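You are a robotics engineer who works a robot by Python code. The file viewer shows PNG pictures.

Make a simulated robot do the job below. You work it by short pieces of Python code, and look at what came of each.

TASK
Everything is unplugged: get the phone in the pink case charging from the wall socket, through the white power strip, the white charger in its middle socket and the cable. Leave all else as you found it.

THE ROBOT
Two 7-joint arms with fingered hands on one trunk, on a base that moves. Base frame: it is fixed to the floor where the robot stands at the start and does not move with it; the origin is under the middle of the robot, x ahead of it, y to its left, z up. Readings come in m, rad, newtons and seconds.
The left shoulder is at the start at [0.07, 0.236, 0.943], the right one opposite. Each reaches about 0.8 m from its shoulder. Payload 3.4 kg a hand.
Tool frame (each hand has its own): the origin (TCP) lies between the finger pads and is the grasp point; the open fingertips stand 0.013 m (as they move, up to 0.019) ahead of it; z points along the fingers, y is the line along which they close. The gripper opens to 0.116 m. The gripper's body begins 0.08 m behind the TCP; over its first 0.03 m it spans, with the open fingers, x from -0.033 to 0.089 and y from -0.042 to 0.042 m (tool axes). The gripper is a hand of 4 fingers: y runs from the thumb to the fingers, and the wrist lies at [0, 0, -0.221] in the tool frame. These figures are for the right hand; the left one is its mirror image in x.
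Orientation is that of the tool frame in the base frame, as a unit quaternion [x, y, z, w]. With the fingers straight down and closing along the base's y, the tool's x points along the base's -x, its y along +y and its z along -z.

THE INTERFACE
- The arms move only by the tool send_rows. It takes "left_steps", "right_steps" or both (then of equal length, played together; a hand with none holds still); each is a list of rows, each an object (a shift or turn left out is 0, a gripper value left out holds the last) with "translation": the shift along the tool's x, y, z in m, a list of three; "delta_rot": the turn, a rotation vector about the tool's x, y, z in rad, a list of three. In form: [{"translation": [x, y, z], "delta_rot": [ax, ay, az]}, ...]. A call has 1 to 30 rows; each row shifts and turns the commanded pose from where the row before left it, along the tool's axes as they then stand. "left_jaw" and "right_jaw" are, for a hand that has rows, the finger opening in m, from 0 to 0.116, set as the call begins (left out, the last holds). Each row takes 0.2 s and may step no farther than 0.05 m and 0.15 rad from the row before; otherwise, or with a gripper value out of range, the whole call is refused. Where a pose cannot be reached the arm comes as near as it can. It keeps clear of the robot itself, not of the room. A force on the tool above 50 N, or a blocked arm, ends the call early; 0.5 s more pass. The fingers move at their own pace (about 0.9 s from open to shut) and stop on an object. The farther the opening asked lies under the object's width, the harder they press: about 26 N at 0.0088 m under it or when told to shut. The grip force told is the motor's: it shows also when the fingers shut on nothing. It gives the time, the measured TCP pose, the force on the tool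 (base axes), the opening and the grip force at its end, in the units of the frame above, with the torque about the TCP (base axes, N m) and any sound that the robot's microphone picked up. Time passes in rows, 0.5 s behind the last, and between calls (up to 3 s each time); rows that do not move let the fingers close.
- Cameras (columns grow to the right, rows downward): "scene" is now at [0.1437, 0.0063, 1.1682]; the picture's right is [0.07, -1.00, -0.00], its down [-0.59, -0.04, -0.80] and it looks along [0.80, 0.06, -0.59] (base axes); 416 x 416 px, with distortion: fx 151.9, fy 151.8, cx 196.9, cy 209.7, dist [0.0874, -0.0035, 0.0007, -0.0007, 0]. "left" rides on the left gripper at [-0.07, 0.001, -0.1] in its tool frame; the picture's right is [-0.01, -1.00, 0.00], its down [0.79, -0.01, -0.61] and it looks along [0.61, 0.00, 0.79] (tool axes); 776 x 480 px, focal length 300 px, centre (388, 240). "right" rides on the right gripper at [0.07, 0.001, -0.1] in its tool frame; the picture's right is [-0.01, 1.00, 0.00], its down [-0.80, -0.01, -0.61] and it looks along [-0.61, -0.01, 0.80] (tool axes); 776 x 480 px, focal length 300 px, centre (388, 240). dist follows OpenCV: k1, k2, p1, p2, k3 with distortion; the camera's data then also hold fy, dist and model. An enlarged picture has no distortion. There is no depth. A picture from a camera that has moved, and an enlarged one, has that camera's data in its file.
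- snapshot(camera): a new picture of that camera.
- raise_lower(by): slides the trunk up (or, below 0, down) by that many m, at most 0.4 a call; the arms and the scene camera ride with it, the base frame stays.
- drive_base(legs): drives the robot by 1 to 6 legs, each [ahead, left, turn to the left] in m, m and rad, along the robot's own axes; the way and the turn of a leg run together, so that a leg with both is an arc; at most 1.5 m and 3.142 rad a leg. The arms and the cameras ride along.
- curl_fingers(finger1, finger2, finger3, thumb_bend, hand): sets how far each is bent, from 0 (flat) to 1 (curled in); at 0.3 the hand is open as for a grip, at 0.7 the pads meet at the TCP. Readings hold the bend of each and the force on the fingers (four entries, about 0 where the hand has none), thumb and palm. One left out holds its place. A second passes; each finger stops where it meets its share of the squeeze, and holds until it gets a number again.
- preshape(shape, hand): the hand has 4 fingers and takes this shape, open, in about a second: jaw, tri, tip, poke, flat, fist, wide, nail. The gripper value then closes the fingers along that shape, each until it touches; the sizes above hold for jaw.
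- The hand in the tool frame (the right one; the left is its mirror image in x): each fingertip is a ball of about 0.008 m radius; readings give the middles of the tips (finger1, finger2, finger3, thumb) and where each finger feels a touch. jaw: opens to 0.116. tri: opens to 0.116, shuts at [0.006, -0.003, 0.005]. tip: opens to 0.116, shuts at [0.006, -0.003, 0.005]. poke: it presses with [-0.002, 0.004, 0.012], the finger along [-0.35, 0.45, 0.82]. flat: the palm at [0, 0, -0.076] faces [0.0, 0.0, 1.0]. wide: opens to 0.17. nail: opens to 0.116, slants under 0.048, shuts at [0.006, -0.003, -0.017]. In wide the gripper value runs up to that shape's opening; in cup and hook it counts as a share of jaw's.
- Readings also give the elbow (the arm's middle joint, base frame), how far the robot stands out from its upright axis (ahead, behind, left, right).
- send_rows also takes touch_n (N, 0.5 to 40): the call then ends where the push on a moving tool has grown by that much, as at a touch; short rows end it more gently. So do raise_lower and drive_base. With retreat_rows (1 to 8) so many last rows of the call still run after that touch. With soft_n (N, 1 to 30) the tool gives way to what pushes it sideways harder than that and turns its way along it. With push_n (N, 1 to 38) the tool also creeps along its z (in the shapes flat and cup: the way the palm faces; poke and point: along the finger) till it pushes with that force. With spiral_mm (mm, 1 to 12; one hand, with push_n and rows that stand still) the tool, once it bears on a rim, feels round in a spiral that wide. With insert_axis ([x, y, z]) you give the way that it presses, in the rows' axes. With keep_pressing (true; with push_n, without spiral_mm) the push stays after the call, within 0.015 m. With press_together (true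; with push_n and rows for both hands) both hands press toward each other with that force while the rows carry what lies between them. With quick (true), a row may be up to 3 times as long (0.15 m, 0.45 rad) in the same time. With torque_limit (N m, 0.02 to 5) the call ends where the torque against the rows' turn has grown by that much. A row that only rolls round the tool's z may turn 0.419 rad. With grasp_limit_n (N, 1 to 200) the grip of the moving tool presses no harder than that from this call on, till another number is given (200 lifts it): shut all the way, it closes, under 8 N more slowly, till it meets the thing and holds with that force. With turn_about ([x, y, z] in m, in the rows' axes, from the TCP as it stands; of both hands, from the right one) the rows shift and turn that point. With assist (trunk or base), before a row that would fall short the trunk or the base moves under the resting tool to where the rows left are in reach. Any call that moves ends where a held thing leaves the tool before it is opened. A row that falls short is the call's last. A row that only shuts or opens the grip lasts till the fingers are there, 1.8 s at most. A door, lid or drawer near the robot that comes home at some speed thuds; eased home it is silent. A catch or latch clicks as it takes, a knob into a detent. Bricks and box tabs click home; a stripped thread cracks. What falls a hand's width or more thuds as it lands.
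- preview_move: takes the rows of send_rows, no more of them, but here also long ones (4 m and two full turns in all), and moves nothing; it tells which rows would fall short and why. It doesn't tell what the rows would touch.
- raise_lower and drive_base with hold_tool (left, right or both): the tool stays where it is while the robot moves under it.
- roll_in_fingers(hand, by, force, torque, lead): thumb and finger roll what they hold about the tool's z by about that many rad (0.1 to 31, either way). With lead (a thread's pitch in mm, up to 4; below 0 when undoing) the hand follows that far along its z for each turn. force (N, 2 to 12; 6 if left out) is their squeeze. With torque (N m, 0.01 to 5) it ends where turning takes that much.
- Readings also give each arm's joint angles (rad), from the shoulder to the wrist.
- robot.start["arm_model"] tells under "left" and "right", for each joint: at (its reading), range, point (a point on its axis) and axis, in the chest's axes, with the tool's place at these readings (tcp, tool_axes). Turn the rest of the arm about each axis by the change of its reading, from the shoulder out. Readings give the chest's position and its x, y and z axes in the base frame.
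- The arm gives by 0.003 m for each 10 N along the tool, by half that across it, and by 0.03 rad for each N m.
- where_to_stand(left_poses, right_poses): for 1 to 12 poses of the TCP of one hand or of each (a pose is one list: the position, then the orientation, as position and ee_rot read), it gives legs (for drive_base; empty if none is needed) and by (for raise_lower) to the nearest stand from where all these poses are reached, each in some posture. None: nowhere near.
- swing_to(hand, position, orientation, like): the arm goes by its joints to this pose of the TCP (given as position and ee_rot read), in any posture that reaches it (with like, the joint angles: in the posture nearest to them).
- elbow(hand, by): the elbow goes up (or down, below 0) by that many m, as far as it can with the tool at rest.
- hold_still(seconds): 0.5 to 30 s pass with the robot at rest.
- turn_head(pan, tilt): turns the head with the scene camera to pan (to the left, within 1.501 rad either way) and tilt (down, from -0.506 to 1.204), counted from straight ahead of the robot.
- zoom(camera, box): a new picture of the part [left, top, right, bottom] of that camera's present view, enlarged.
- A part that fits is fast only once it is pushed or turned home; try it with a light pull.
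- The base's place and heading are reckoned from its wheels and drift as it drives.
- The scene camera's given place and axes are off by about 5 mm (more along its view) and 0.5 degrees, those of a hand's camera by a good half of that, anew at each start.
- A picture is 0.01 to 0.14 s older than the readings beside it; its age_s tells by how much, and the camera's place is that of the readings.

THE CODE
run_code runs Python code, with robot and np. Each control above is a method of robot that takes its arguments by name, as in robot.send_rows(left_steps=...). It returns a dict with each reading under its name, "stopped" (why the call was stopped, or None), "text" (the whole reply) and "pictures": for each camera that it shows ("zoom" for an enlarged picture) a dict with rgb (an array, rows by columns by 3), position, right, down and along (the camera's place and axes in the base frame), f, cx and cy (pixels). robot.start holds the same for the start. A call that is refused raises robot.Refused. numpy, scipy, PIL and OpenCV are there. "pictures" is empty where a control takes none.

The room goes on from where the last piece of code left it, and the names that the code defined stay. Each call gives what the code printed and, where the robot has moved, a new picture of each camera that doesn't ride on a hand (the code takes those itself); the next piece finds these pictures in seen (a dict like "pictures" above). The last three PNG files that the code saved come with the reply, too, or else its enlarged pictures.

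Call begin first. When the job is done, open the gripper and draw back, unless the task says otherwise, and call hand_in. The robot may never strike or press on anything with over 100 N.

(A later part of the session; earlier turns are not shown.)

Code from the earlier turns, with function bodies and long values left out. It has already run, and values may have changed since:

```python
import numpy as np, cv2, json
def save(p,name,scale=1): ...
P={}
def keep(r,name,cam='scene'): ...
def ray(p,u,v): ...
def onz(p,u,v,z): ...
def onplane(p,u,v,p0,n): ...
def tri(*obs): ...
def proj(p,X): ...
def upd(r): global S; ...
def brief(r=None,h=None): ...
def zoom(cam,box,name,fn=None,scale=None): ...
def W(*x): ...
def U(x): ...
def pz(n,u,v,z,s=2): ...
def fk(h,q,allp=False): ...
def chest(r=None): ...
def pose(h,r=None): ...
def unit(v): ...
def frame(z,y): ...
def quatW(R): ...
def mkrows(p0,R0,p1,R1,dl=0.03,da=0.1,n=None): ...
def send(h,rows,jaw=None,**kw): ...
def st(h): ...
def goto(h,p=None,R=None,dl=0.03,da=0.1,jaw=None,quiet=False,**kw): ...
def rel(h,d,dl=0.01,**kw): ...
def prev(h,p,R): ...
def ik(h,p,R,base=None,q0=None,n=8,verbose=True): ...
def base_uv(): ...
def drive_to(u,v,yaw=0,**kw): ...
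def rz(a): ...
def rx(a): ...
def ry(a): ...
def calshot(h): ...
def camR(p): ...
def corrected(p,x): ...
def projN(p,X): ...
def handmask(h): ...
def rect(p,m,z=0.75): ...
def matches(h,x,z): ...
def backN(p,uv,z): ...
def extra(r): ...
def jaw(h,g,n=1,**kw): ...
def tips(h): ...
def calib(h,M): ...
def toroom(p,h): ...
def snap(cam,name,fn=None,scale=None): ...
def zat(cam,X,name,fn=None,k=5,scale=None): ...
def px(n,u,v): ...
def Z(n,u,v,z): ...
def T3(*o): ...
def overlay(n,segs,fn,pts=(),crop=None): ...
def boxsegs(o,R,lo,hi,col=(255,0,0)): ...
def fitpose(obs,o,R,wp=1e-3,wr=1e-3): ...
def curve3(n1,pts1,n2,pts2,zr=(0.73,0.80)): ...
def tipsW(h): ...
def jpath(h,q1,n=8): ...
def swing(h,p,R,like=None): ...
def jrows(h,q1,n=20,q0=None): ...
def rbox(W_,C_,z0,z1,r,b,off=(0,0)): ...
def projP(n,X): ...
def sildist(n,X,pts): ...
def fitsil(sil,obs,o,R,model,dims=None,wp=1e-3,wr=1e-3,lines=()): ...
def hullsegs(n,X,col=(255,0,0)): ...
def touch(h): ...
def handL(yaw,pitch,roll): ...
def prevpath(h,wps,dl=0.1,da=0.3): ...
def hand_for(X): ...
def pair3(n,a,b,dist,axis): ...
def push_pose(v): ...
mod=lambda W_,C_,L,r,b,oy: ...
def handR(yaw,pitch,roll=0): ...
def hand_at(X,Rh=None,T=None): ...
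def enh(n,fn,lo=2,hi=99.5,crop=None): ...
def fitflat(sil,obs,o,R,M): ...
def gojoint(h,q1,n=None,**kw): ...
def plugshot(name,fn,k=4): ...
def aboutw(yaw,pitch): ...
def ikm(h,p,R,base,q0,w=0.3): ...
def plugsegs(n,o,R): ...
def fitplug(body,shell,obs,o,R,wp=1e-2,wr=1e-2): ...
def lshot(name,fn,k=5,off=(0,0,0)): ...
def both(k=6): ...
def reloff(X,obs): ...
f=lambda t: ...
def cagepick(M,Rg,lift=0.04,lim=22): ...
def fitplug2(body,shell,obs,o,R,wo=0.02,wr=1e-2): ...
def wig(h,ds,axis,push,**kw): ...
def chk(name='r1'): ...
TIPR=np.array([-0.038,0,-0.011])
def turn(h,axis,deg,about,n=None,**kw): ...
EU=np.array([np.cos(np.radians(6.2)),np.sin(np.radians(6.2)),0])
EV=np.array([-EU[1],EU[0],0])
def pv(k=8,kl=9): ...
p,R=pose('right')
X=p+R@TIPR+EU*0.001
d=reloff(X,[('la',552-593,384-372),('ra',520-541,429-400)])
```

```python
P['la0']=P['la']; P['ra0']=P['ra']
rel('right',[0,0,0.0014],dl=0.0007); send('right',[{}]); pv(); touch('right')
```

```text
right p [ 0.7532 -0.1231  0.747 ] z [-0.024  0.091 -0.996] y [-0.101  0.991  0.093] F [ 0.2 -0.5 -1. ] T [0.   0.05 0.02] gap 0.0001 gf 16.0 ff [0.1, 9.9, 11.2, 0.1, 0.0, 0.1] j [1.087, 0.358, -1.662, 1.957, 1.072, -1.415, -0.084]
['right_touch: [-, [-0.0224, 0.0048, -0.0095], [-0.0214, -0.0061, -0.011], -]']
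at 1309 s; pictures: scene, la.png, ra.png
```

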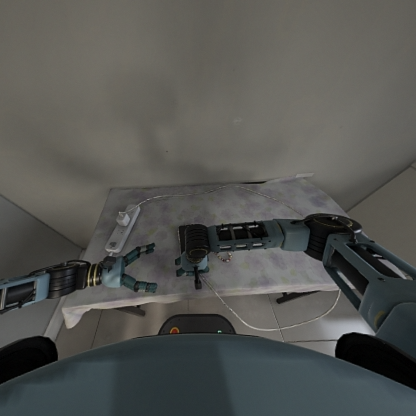

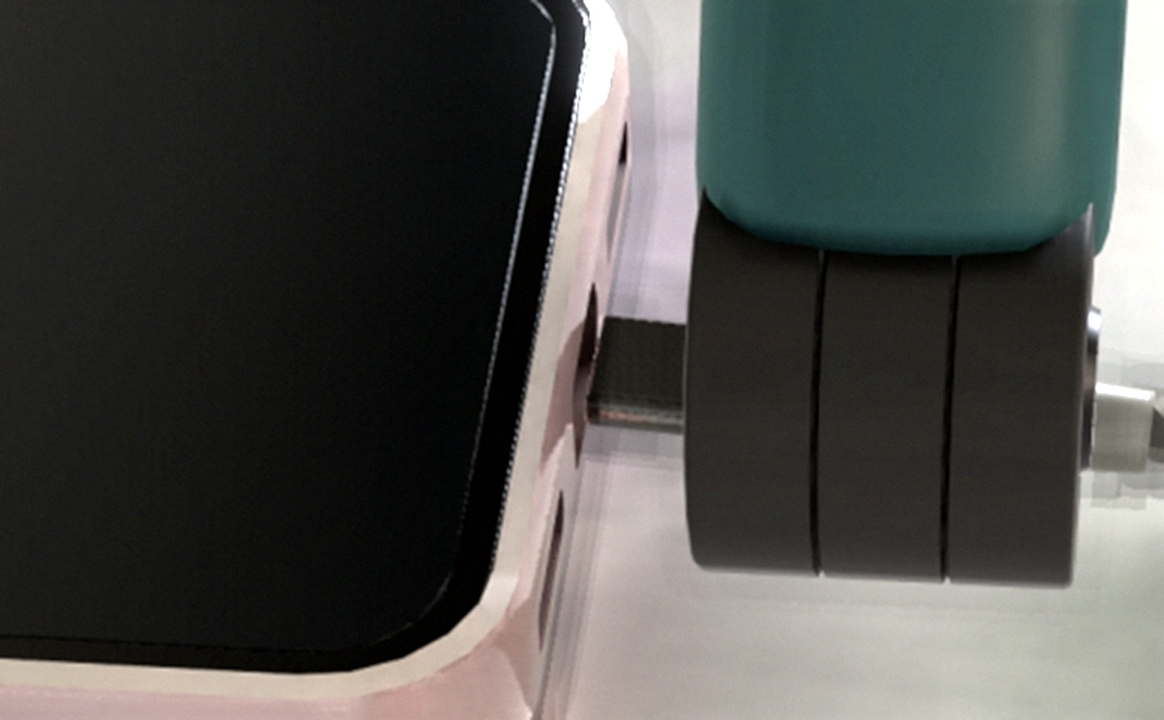

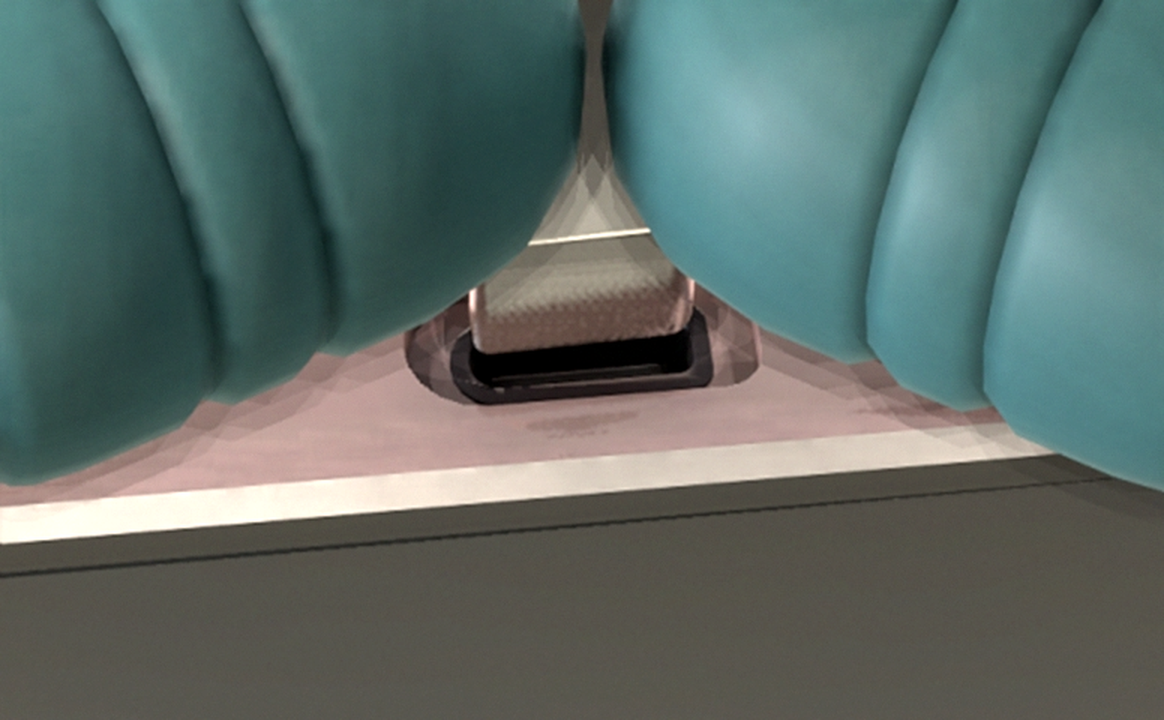

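```python
rel('right',[0,0,0.0010],dl=0.0005); send('right',[{}]); pv(); touch('right')
for nm,R in [('far cam',handL(6,80,0)),('near cam',handL(6,80,180))]:
    print(nm); ik('left',[0.985,-0.101,0.77],R,n=12)
```

```text
right p [ 0.7534 -0.1237  0.7474] z [-0.024  0.091 -0.996] y [-0.101  0.991  0.093] F [ 0.2 -0.6 -0.5] T [0.01 0.07 0.  ] gap 0.0001 gf 16.0 ff [0.0, 9.9, 11.3, 0.0, 0.0, 0.1] j [1.089, 0.36, -1.66, 1.96, 1.073, -1.419, -0.084]
['right_touch: [-, [-0.023, 0.0042, -0.0102], [-0.0212, -0.0057, -0.0112], -]']
far cam
  margin 0.40 [ 0.9   0.21 -1.05  1.33  0.7  -1.61  2.6 ] elbow [0.75 0.13 0.97]
  margin 0.00 [ 0.5  -0.35 -0.21  1.33  2.86  1.74 -1.14] elbow [ 0.67 -0.    0.92]
  margin 0.69 [ 1.38  0.29 -1.75  1.33 -1.87  1.25 -0.3 ] elbow [0.79 0.14 1.07]
near cam
  margin 0.22 [ 1.22  0.3  -1.52  1.33 -2.05  1.38  2.79] elbow [0.78 0.15 1.04]
  margin 0.66 [ 1.26  0.3  -1.58  1.33  1.14 -1.35 -0.34] elbow [0.79 0.15 1.04]
at 1310 s; pictures: scene, la.png, ra.png
```

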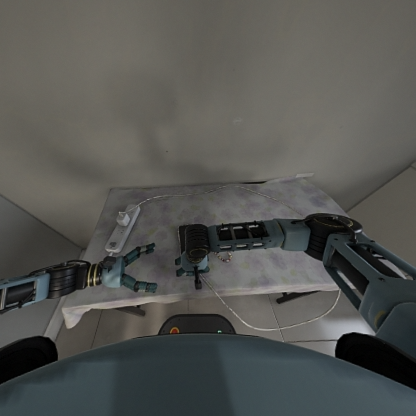

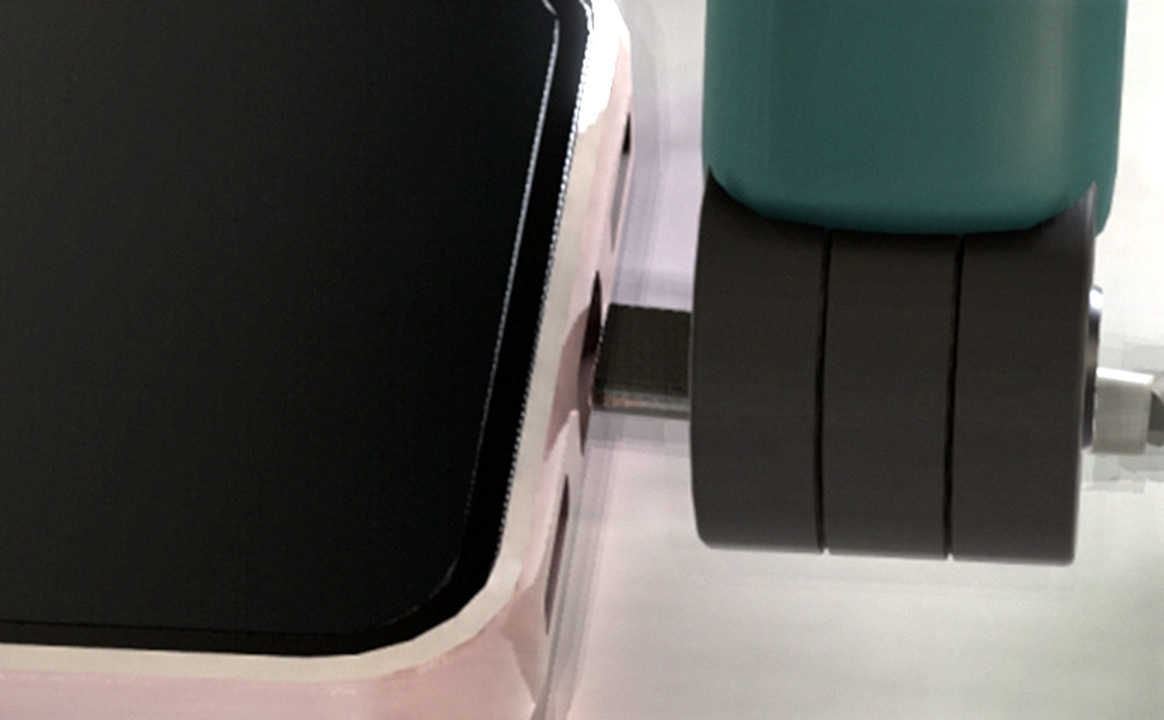

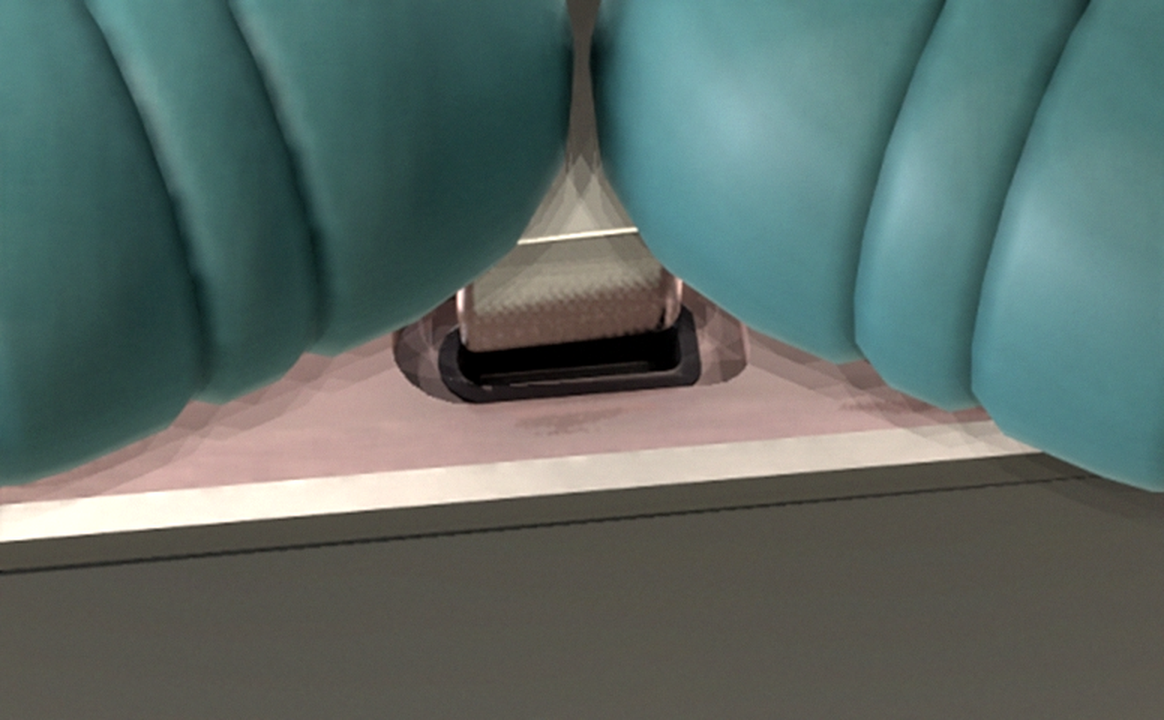

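```python
jaw('left',0.026,2,grasp_limit_n=30)
wl=[([0.80,0.04,0.90],handL(-75,30,0)),([0.92,0.01,0.90],handL(-45,55,0)),([0.985,-0.07,0.86],handL(-10,75,0)),([0.99,-0.101,0.80],handL(6,80,0))]
prevpath('left',wl)
for p,R in wl:
    r=goto('left',p,R,dl=0.015,da=0.08)
    if r['stopped']: break
st('right')
snap('left','l','l.png'); snap('scene','s','s.png')
def rv(k=8):
    p,R=pose('right'); zat('right',p+R@TIPR+EU*0.002,'ra','ra.png',k=k); enh('ra','ra.png',0.5,99.5)
rv()
```

```text
9 left hand would fall short: row 8, 9 (row 8: joint 1, 2 at its end (1 is at the shoulder); short by 0.032 m and 0.209 rad; another posture of the arm reaches the last pose; with assist the robot looks for a place from which the rows are in reach)
left p [0.7984 0.04   0.9025] z [ 0.221 -0.835 -0.504] y [0.967 0.255 0.001] F [-0.2 -0.5  0. ] T [0.01 0.04 0.01] gap 0.026 gf 0.2 ff [0.0, 0.0, 0.1, 0.0, 0.0, 0.0] j [0.565, 1.785, -1.117, 2.351, -0.452, 0.504, 3.032]
   err [-0.0016 -0.      0.0025] [ 0.005 -0.    -0.004]
left p [0.9205 0.0089 0.8986] z [ 0.406 -0.408 -0.818] y [ 0.708  0.706 -0.001] F [-0.   0.1  0.3] T [-0.   -0.03  0.02] gap 0.026 gf 0.1 ff [0.1, 0.0, 0.0, 0.0, 0.0, 0.0] j [-0.607, 2.513, 0.246, 2.238, 1.234, -0.148, 2.433]
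   err [ 0.0005 -0.0011 -0.0014] [-0.002 -0.001 -0.002]
  >> left hand out of reach, approached as far as the arm can: row 7 (row 7: joint 1, 2 at its end (1 is at the shoulder); short by 0.008 m and 0.035 rad)
left p [ 0.9653 -0.0459  0.871 ] z [ 0.32  -0.138 -0.937] y [ 0.338  0.941 -0.024] F [-0.2  0.4  0. ] T [-0.01  0.03 -0.01] gap 0.026 gf 0.0 ff [0.0, 0.0, 0.1, 0.0, 0.0, 0.0] j [-1.147, 2.566, 0.911, 1.881, 1.48, -0.846, 2.594]
   err [-0.0197  0.0241  0.011 ] [-0.047 -0.084 -0.169]
  >> left hand out of reach, approached as far as the arm can: row 1 (row 1: joint 1, 2 at its end (1 is at the shoulder); short by 0.013 m and 0.07 rad)
left p [ 0.9655 -0.0459  0.8712] z [ 0.323 -0.14  -0.936] y [ 0.337  0.941 -0.025] F [-0.1 -0.  -0.2] T [-0.    0.02  0.01] gap 0.026 gf 0.0 ff [0.0, 0.1, 0.1, 0.0, 0.0, 0.0] j [-1.145, 2.566, 0.911, 1.883, 1.48, -0.845, 2.595]
   err [-0.0245  0.0551  0.0712] [-0.047 -0.182 -0.445]
right p [ 0.7553 -0.1231  0.7488] z [-0.026  0.091 -0.996] y [-0.101  0.991  0.093] F [-0.6 -0.   0.5] T [-0.01  0.01  0.02] gap 0.0001 gf 15.9 ff [0.0, 0.1, 0.0, 0.1, 0.0, 0.0] j [1.08, 0.356, -1.669, 1.948, 1.065, -1.408, -0.086]
at 1319 s; pictures: scene, l.png, s.png, ra.png
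```

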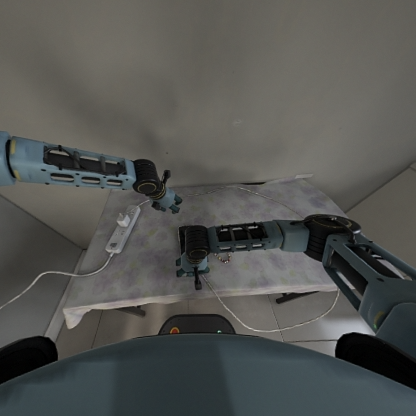

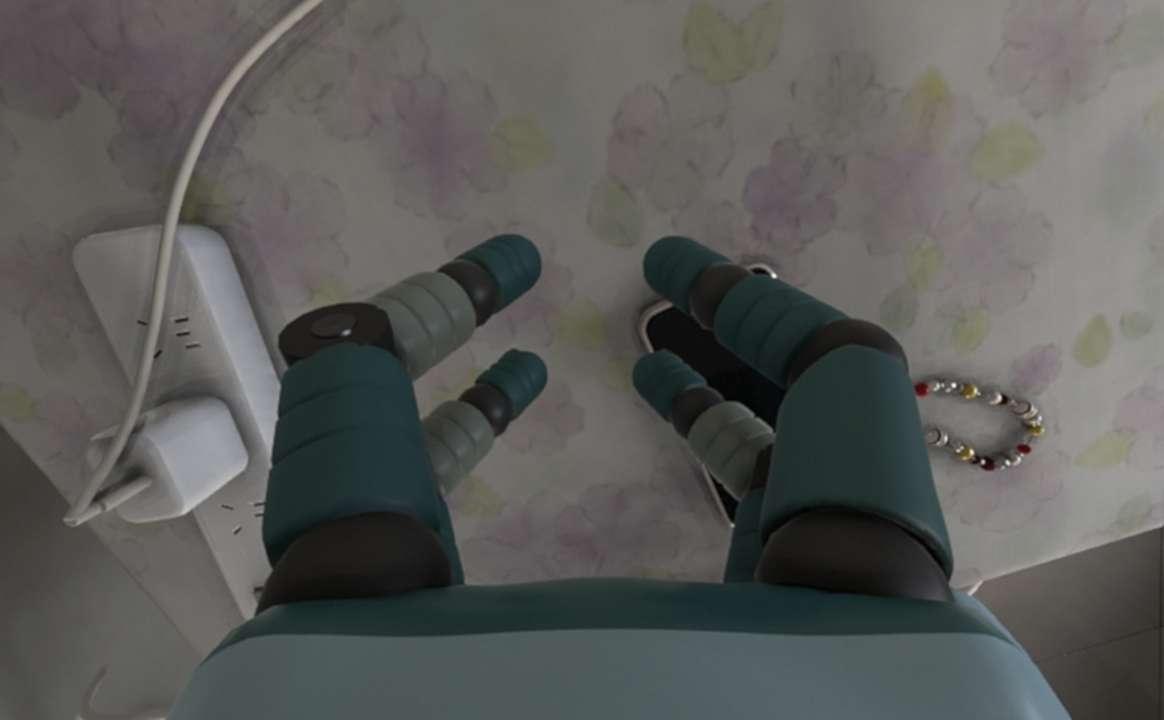

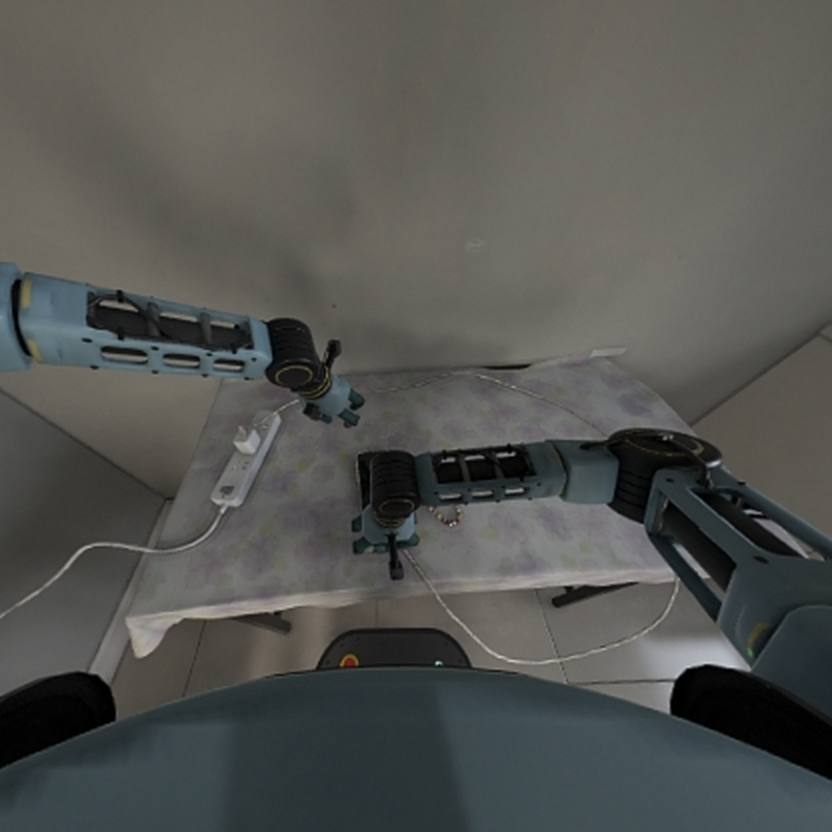

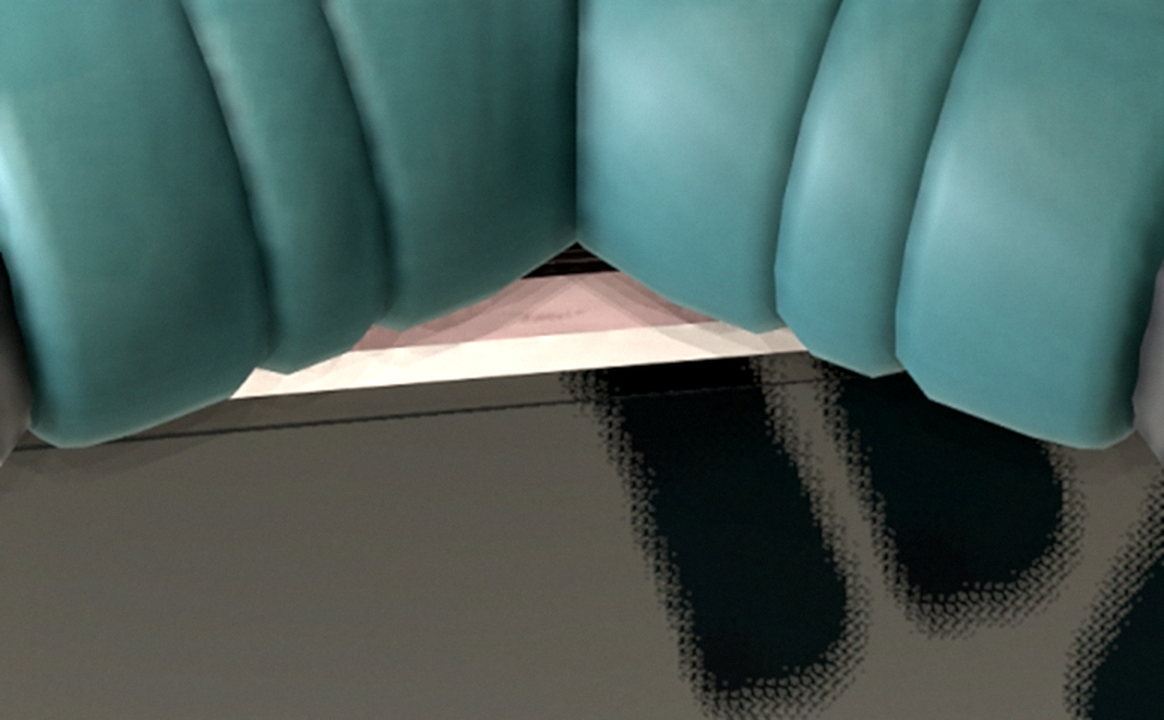

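```python
snap('right','r','r.png'); plugshot('r1','r1.png',k=3); enh('r1','r1.png',0.5,99.8); print(base_uv())
```

```text
[ 0.4466 -0.1316 -0.051   1.133 ]
at 1319 s; pictures: r.png, r1.png
```

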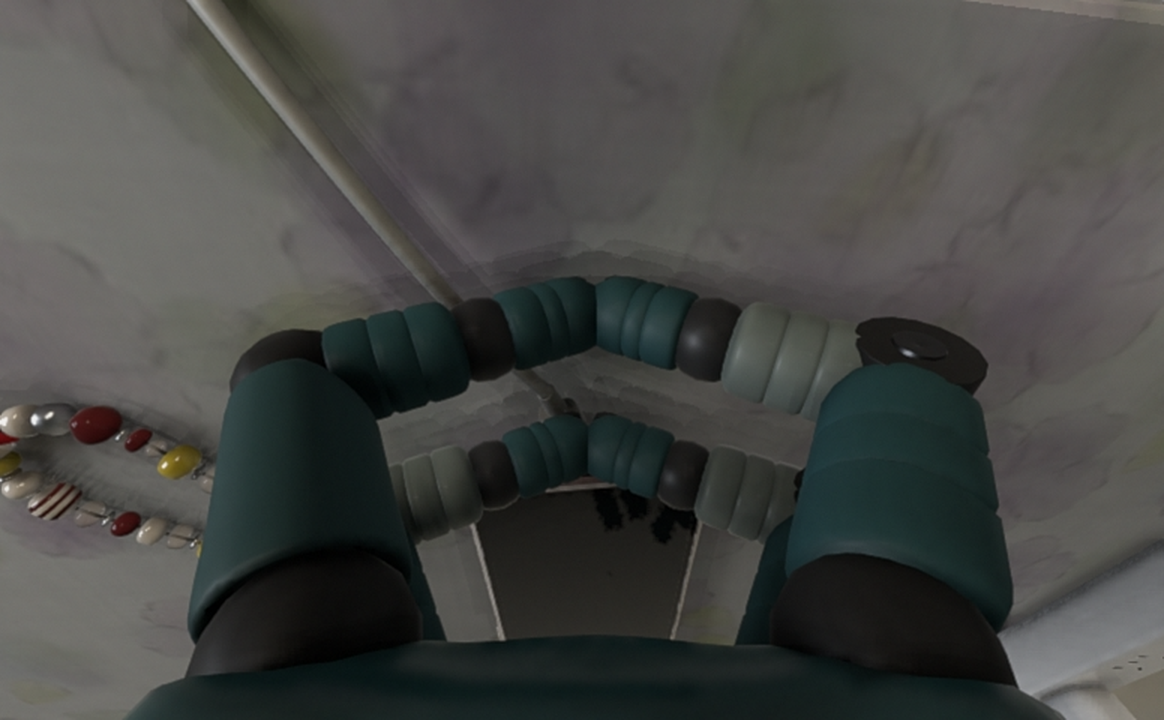

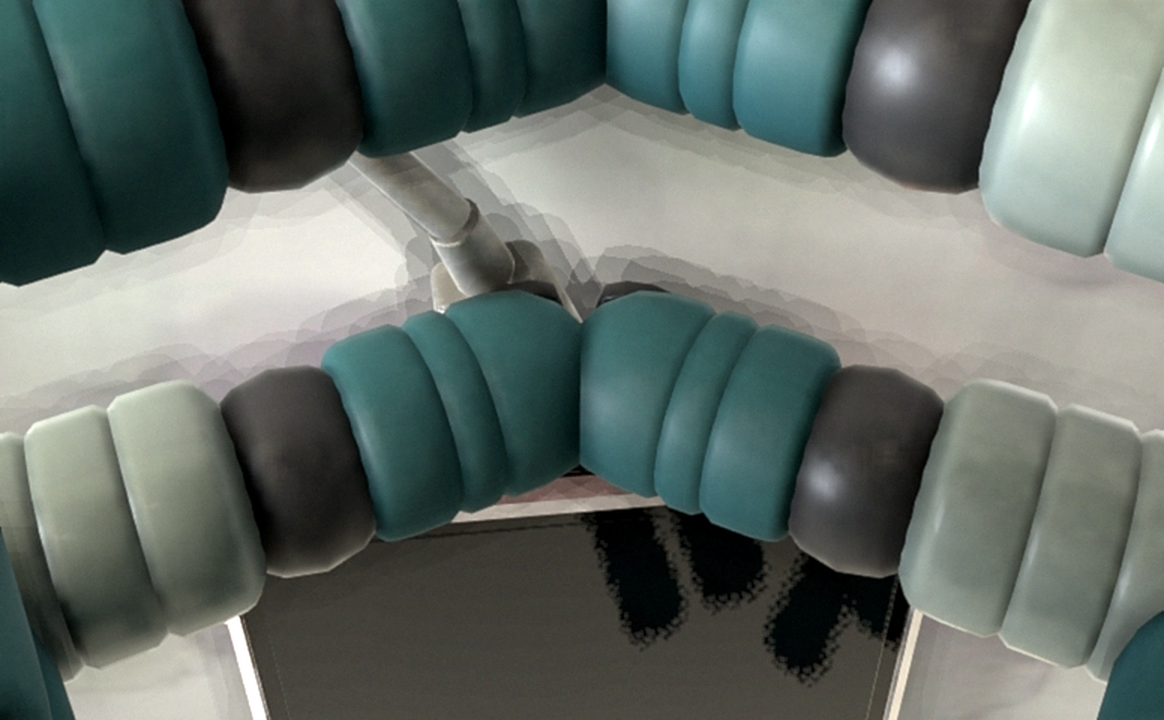

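```python
rel('right',[0,0,0.02],dl=0.005)
goto('right',[0.745,-0.138,0.772],handR(20,90,180),dl=0.008,jaw=0.02)
snap('right','r','r.png'); zat('right',[0.775,-0.128,0.754],'r1','r1.png',k=4); enh('r1','r1.png',0.5,99.8)
```

```text
right p [ 0.7542 -0.1233  0.7679] z [-0.026  0.091 -0.996] y [-0.101  0.991  0.093] F [ 0.3 -1.   0.2] T [-0.01 -0.01  0.01] gap 0.0001 gf 15.8 ff [0.1, 0.0, 0.0, 0.0, 0.1, 0.0] j [1.108, 0.361, -1.635, 1.983, 1.101, -1.449, -0.075]
  >> heard: thud, thud
right p [ 0.7457 -0.1381  0.7729] z [-0.004 -0.001 -1.   ] y [-0.341  0.94   0.   ] F [-0.6 -0.2  0.2] T [-0.02 -0.01  0.01] gap 0.019 gf 0.2 ff [0.0, 0.0, 0.1, 0.0, 0.0, 0.0] j [1.162, 0.335, -1.689, 2.018, 1.114, -1.518, -0.246]
   err [ 0.0007 -0.0001  0.0009] [-0.001  0.004 -0.001]
at 1322 s; pictures: scene, r.png, r1.png
```

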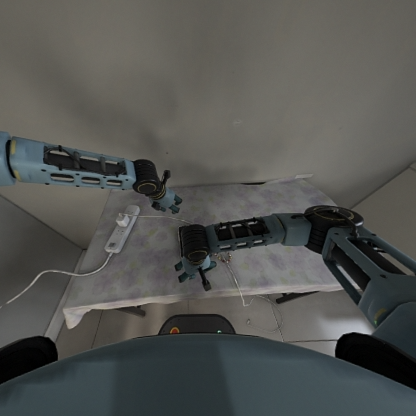

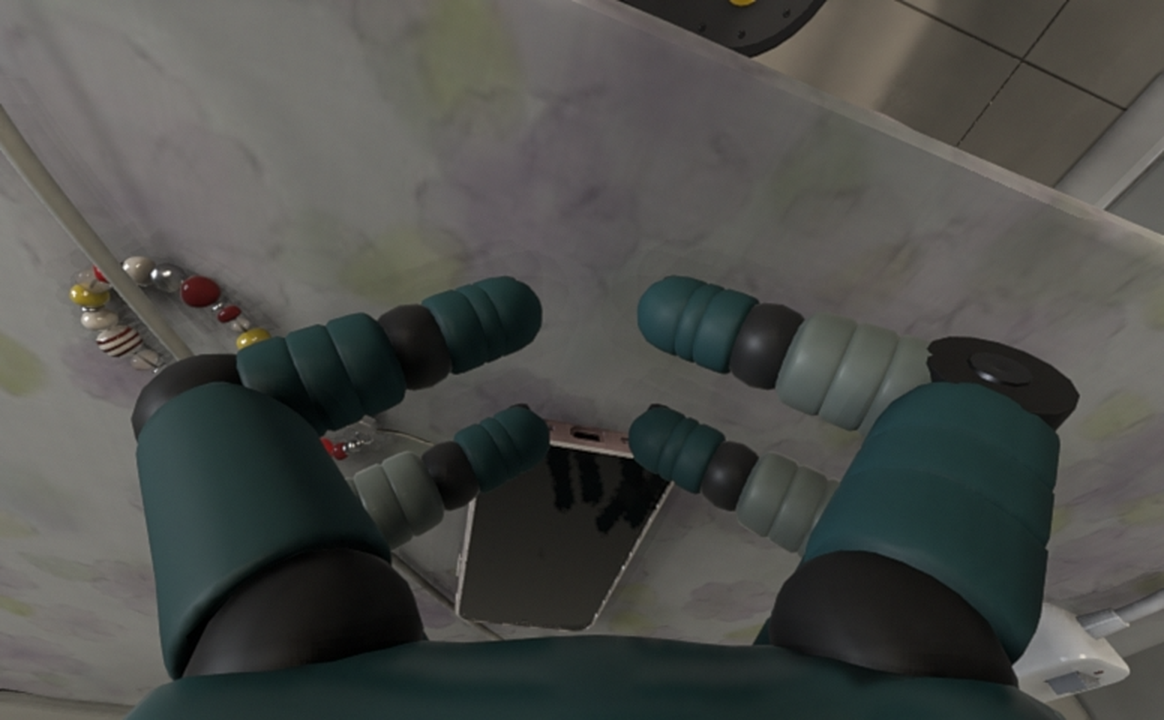

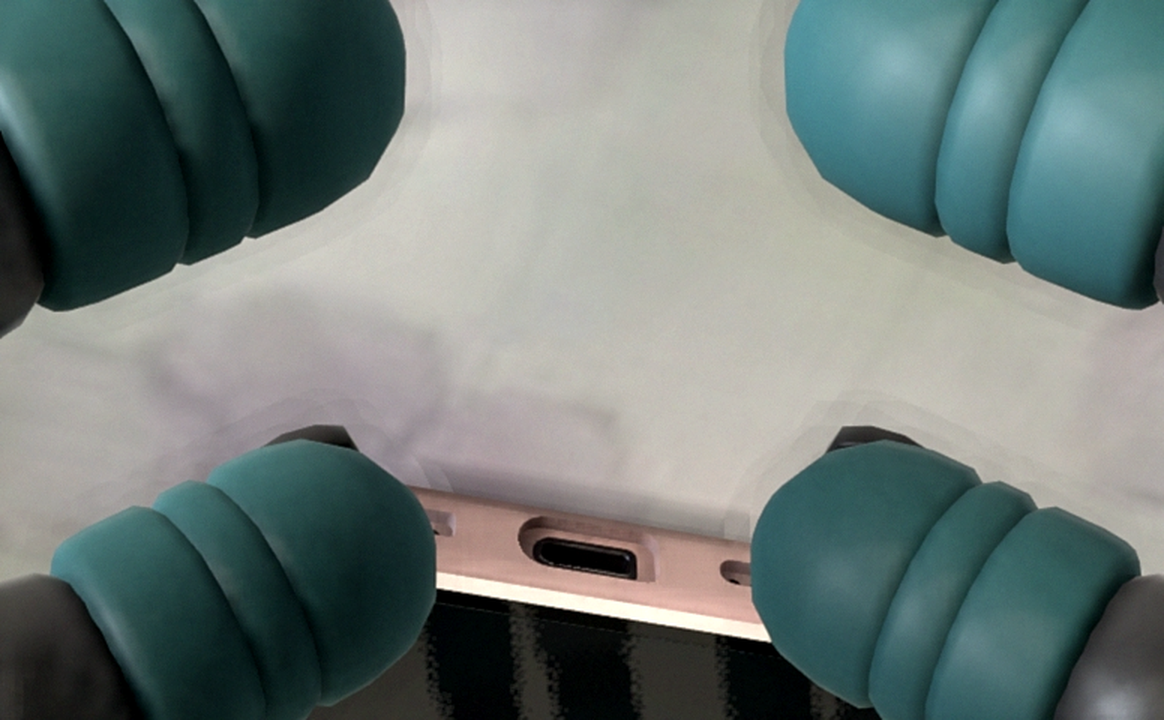

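```python
goto('right',[0.76,-0.17,0.90],handR(10,90,180),dl=0.02)
snap('right','r','r.png'); snap('scene','s','s.png'); zat('scene',[0.7,-0.35,0.3],'s1','s1.png',k=3)
```

```text
right p [ 0.7614 -0.1698  0.8993] z [ 0.002  0.002 -1.   ] y [-0.175  0.985  0.002] F [-0.4  0.5  0.2] T [ 0.01 -0.01 -0.01] gap 0.0192 gf 0.1 ff [0.1, 0.1, 0.0, 0.0, 0.1, 0.1] j [1.346, 0.454, -1.419, 2.183, 1.429, -1.726, -0.089]
   err [ 0.0014  0.0002 -0.0007] [ 0.002 -0.002  0.001]
at 1326 s; pictures: scene, r.png, s.png, s1.png
```

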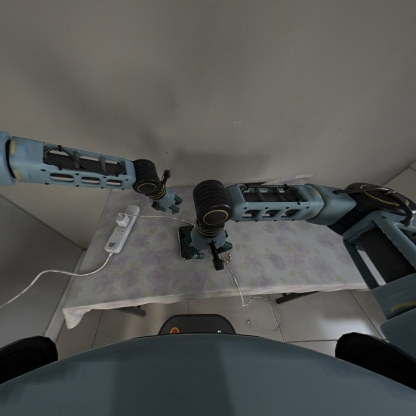

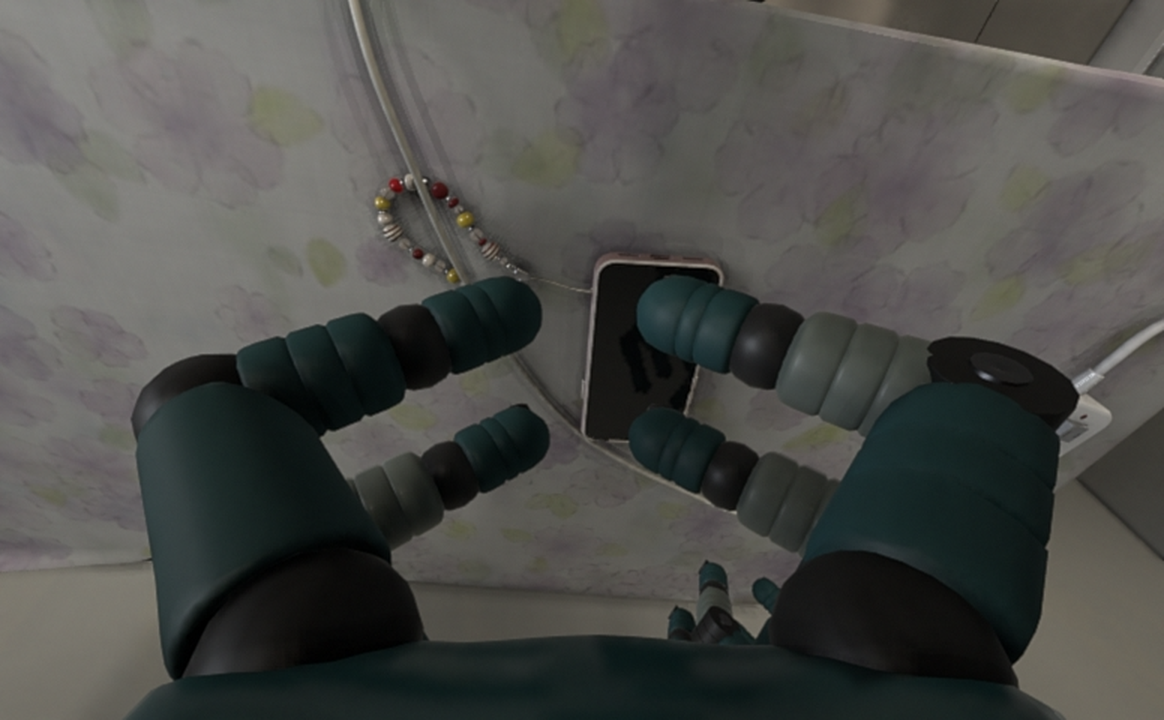

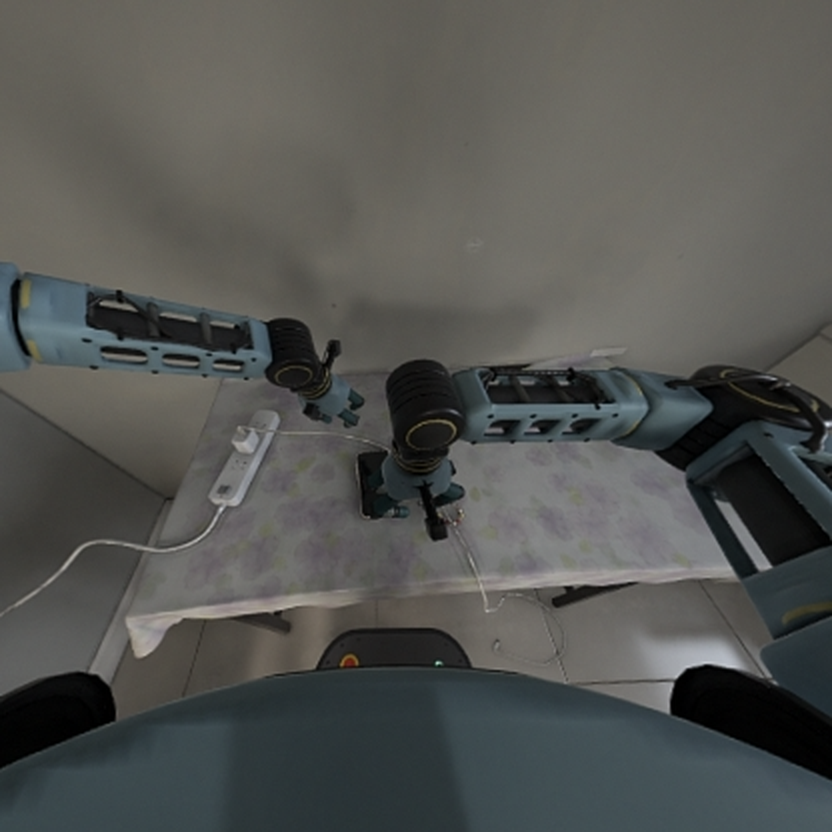

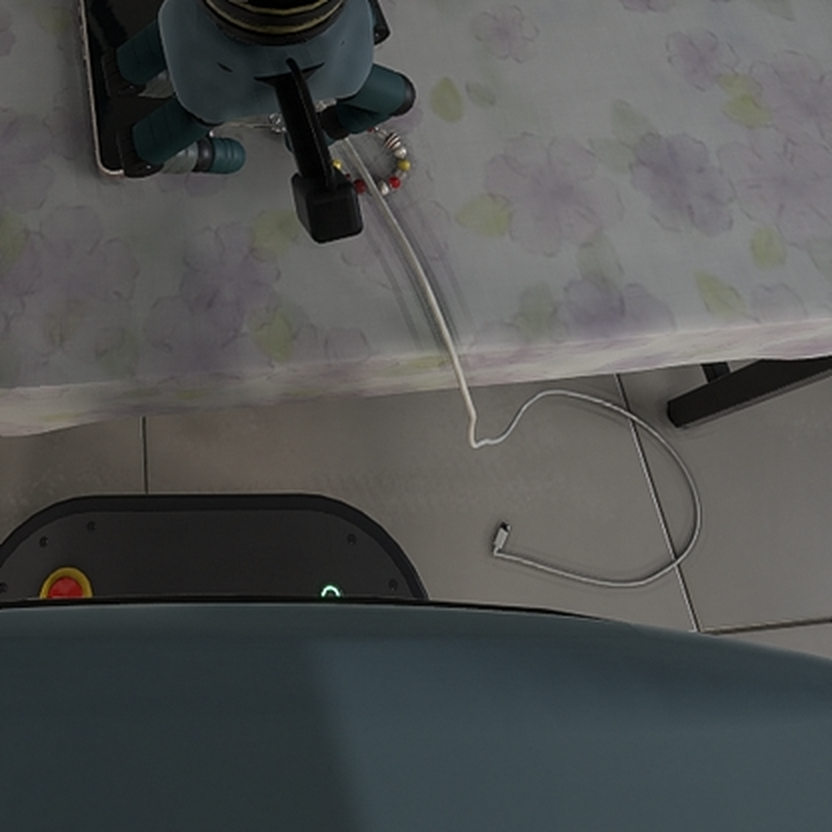

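```python
goto('left',[0.92,0.02,0.93],handL(-45,55,0),dl=0.02)
for u,v in [(355,10),(380,85),(410,165)]: print(Z('r',u,v,0.757))
a=Z('r',362,35,0.757); b=Z('r',392,118,0.757); M=(a+b)/2; yaw=np.degrees(np.arctan2(*(b-a)[[1,0]])); print(M,yaw)
goto('right',[M[0],M[1],0.80],handR(yaw,90,180),dl=0.02,jaw=0.024)
snap('right','r','r.png'); zat('left',[0.96,0.14,0.82],'l','l.png',k=2)
```

```text
left p [0.9201 0.0205 0.9304] z [ 0.403 -0.409 -0.819] y [ 0.708  0.706 -0.003] F [ 0.6 -0.1 -0.5] T [-0.03  0.01  0.02] gap 0.026 gf 0.0 ff [0.0, 0.0, 0.0, 0.0, 0.0, 0.1] j [-0.791, 2.028, 0.642, 2.255, 1.477, -0.628, 1.936]
   err [0.0001 0.0005 0.0004] [-0.003  0.002 -0.002]
[ 0.708  -0.2771  0.757 ]
[ 0.7339 -0.2696  0.757 ]
[ 0.7666 -0.2583  0.757 ]
[ 0.7314 -0.2703  0.757 ] 18.075230866017577
right p [ 0.7295 -0.2721  0.8008] z [-0.002  0.001 -1.   ] y [-0.313  0.95   0.002] F [-0.1 -0.4  1.2] T [ 0.    0.04 -0.01] gap 0.0231 gf 0.1 ff [0.0, 0.1, 0.0, 0.0, 0.0, 0.0] j [1.157, 0.897, -1.63, 2.396, 1.114, -1.504, -0.412]
   err [-0.0019 -0.0018  0.0008] [0.001 0.002 0.003]
at 1330 s; pictures: scene, r.png, l.png
```

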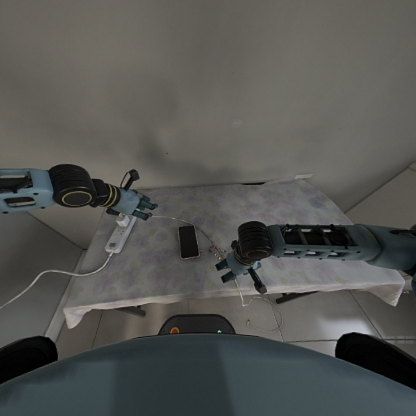

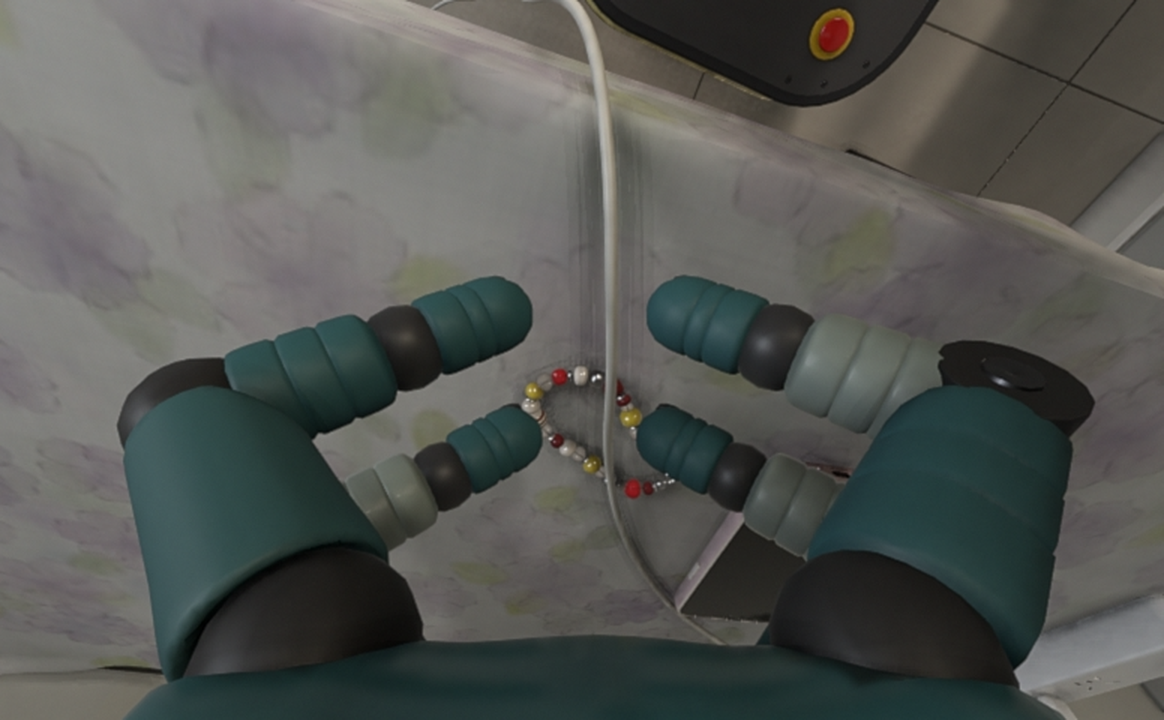

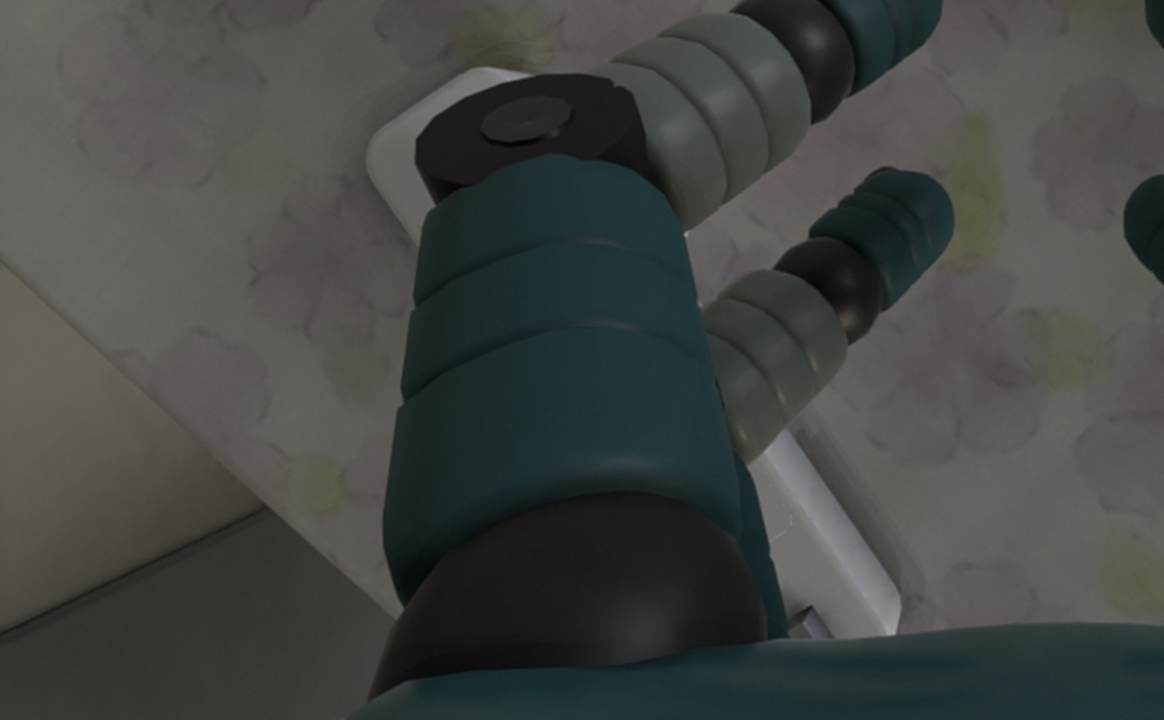

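```python
st('right'); st('left')
```

```text
right p [ 0.7295 -0.2721  0.8008] z [-0.002  0.001 -1.   ] y [-0.313  0.95   0.002] F [-0.1 -0.4  1.2] T [ 0.    0.04 -0.01] gap 0.0231 gf 0.1 ff [0.0, 0.1, 0.0, 0.0, 0.0, 0.0] j [1.157, 0.897, -1.63, 2.396, 1.114, -1.504, -0.412]
left p [0.9194 0.0185 0.9308] z [ 0.405 -0.404 -0.82 ] y [ 0.706  0.709 -0.001] F [-0.6 -0.6  0.4] T [-0.   -0.03  0.  ] gap 0.026 gf 0.1 ff [0.0, 0.1, 0.1, 0.1, 0.1, 0.1] j [-0.792, 2.03, 0.642, 2.253, 1.478, -0.628, 1.939]
at 1330 s; pictures: none, as the robot has not moved
```

```python
snap('scene','s0','s0.png'); snap('right','r0','r0.png'); snap('left','l0','l0.png')
print(base_uv())
```

```text
[ 0.4466 -0.1316 -0.051   1.1341]
at 1330 s; pictures: s0.png, r0.png, l0.png
```

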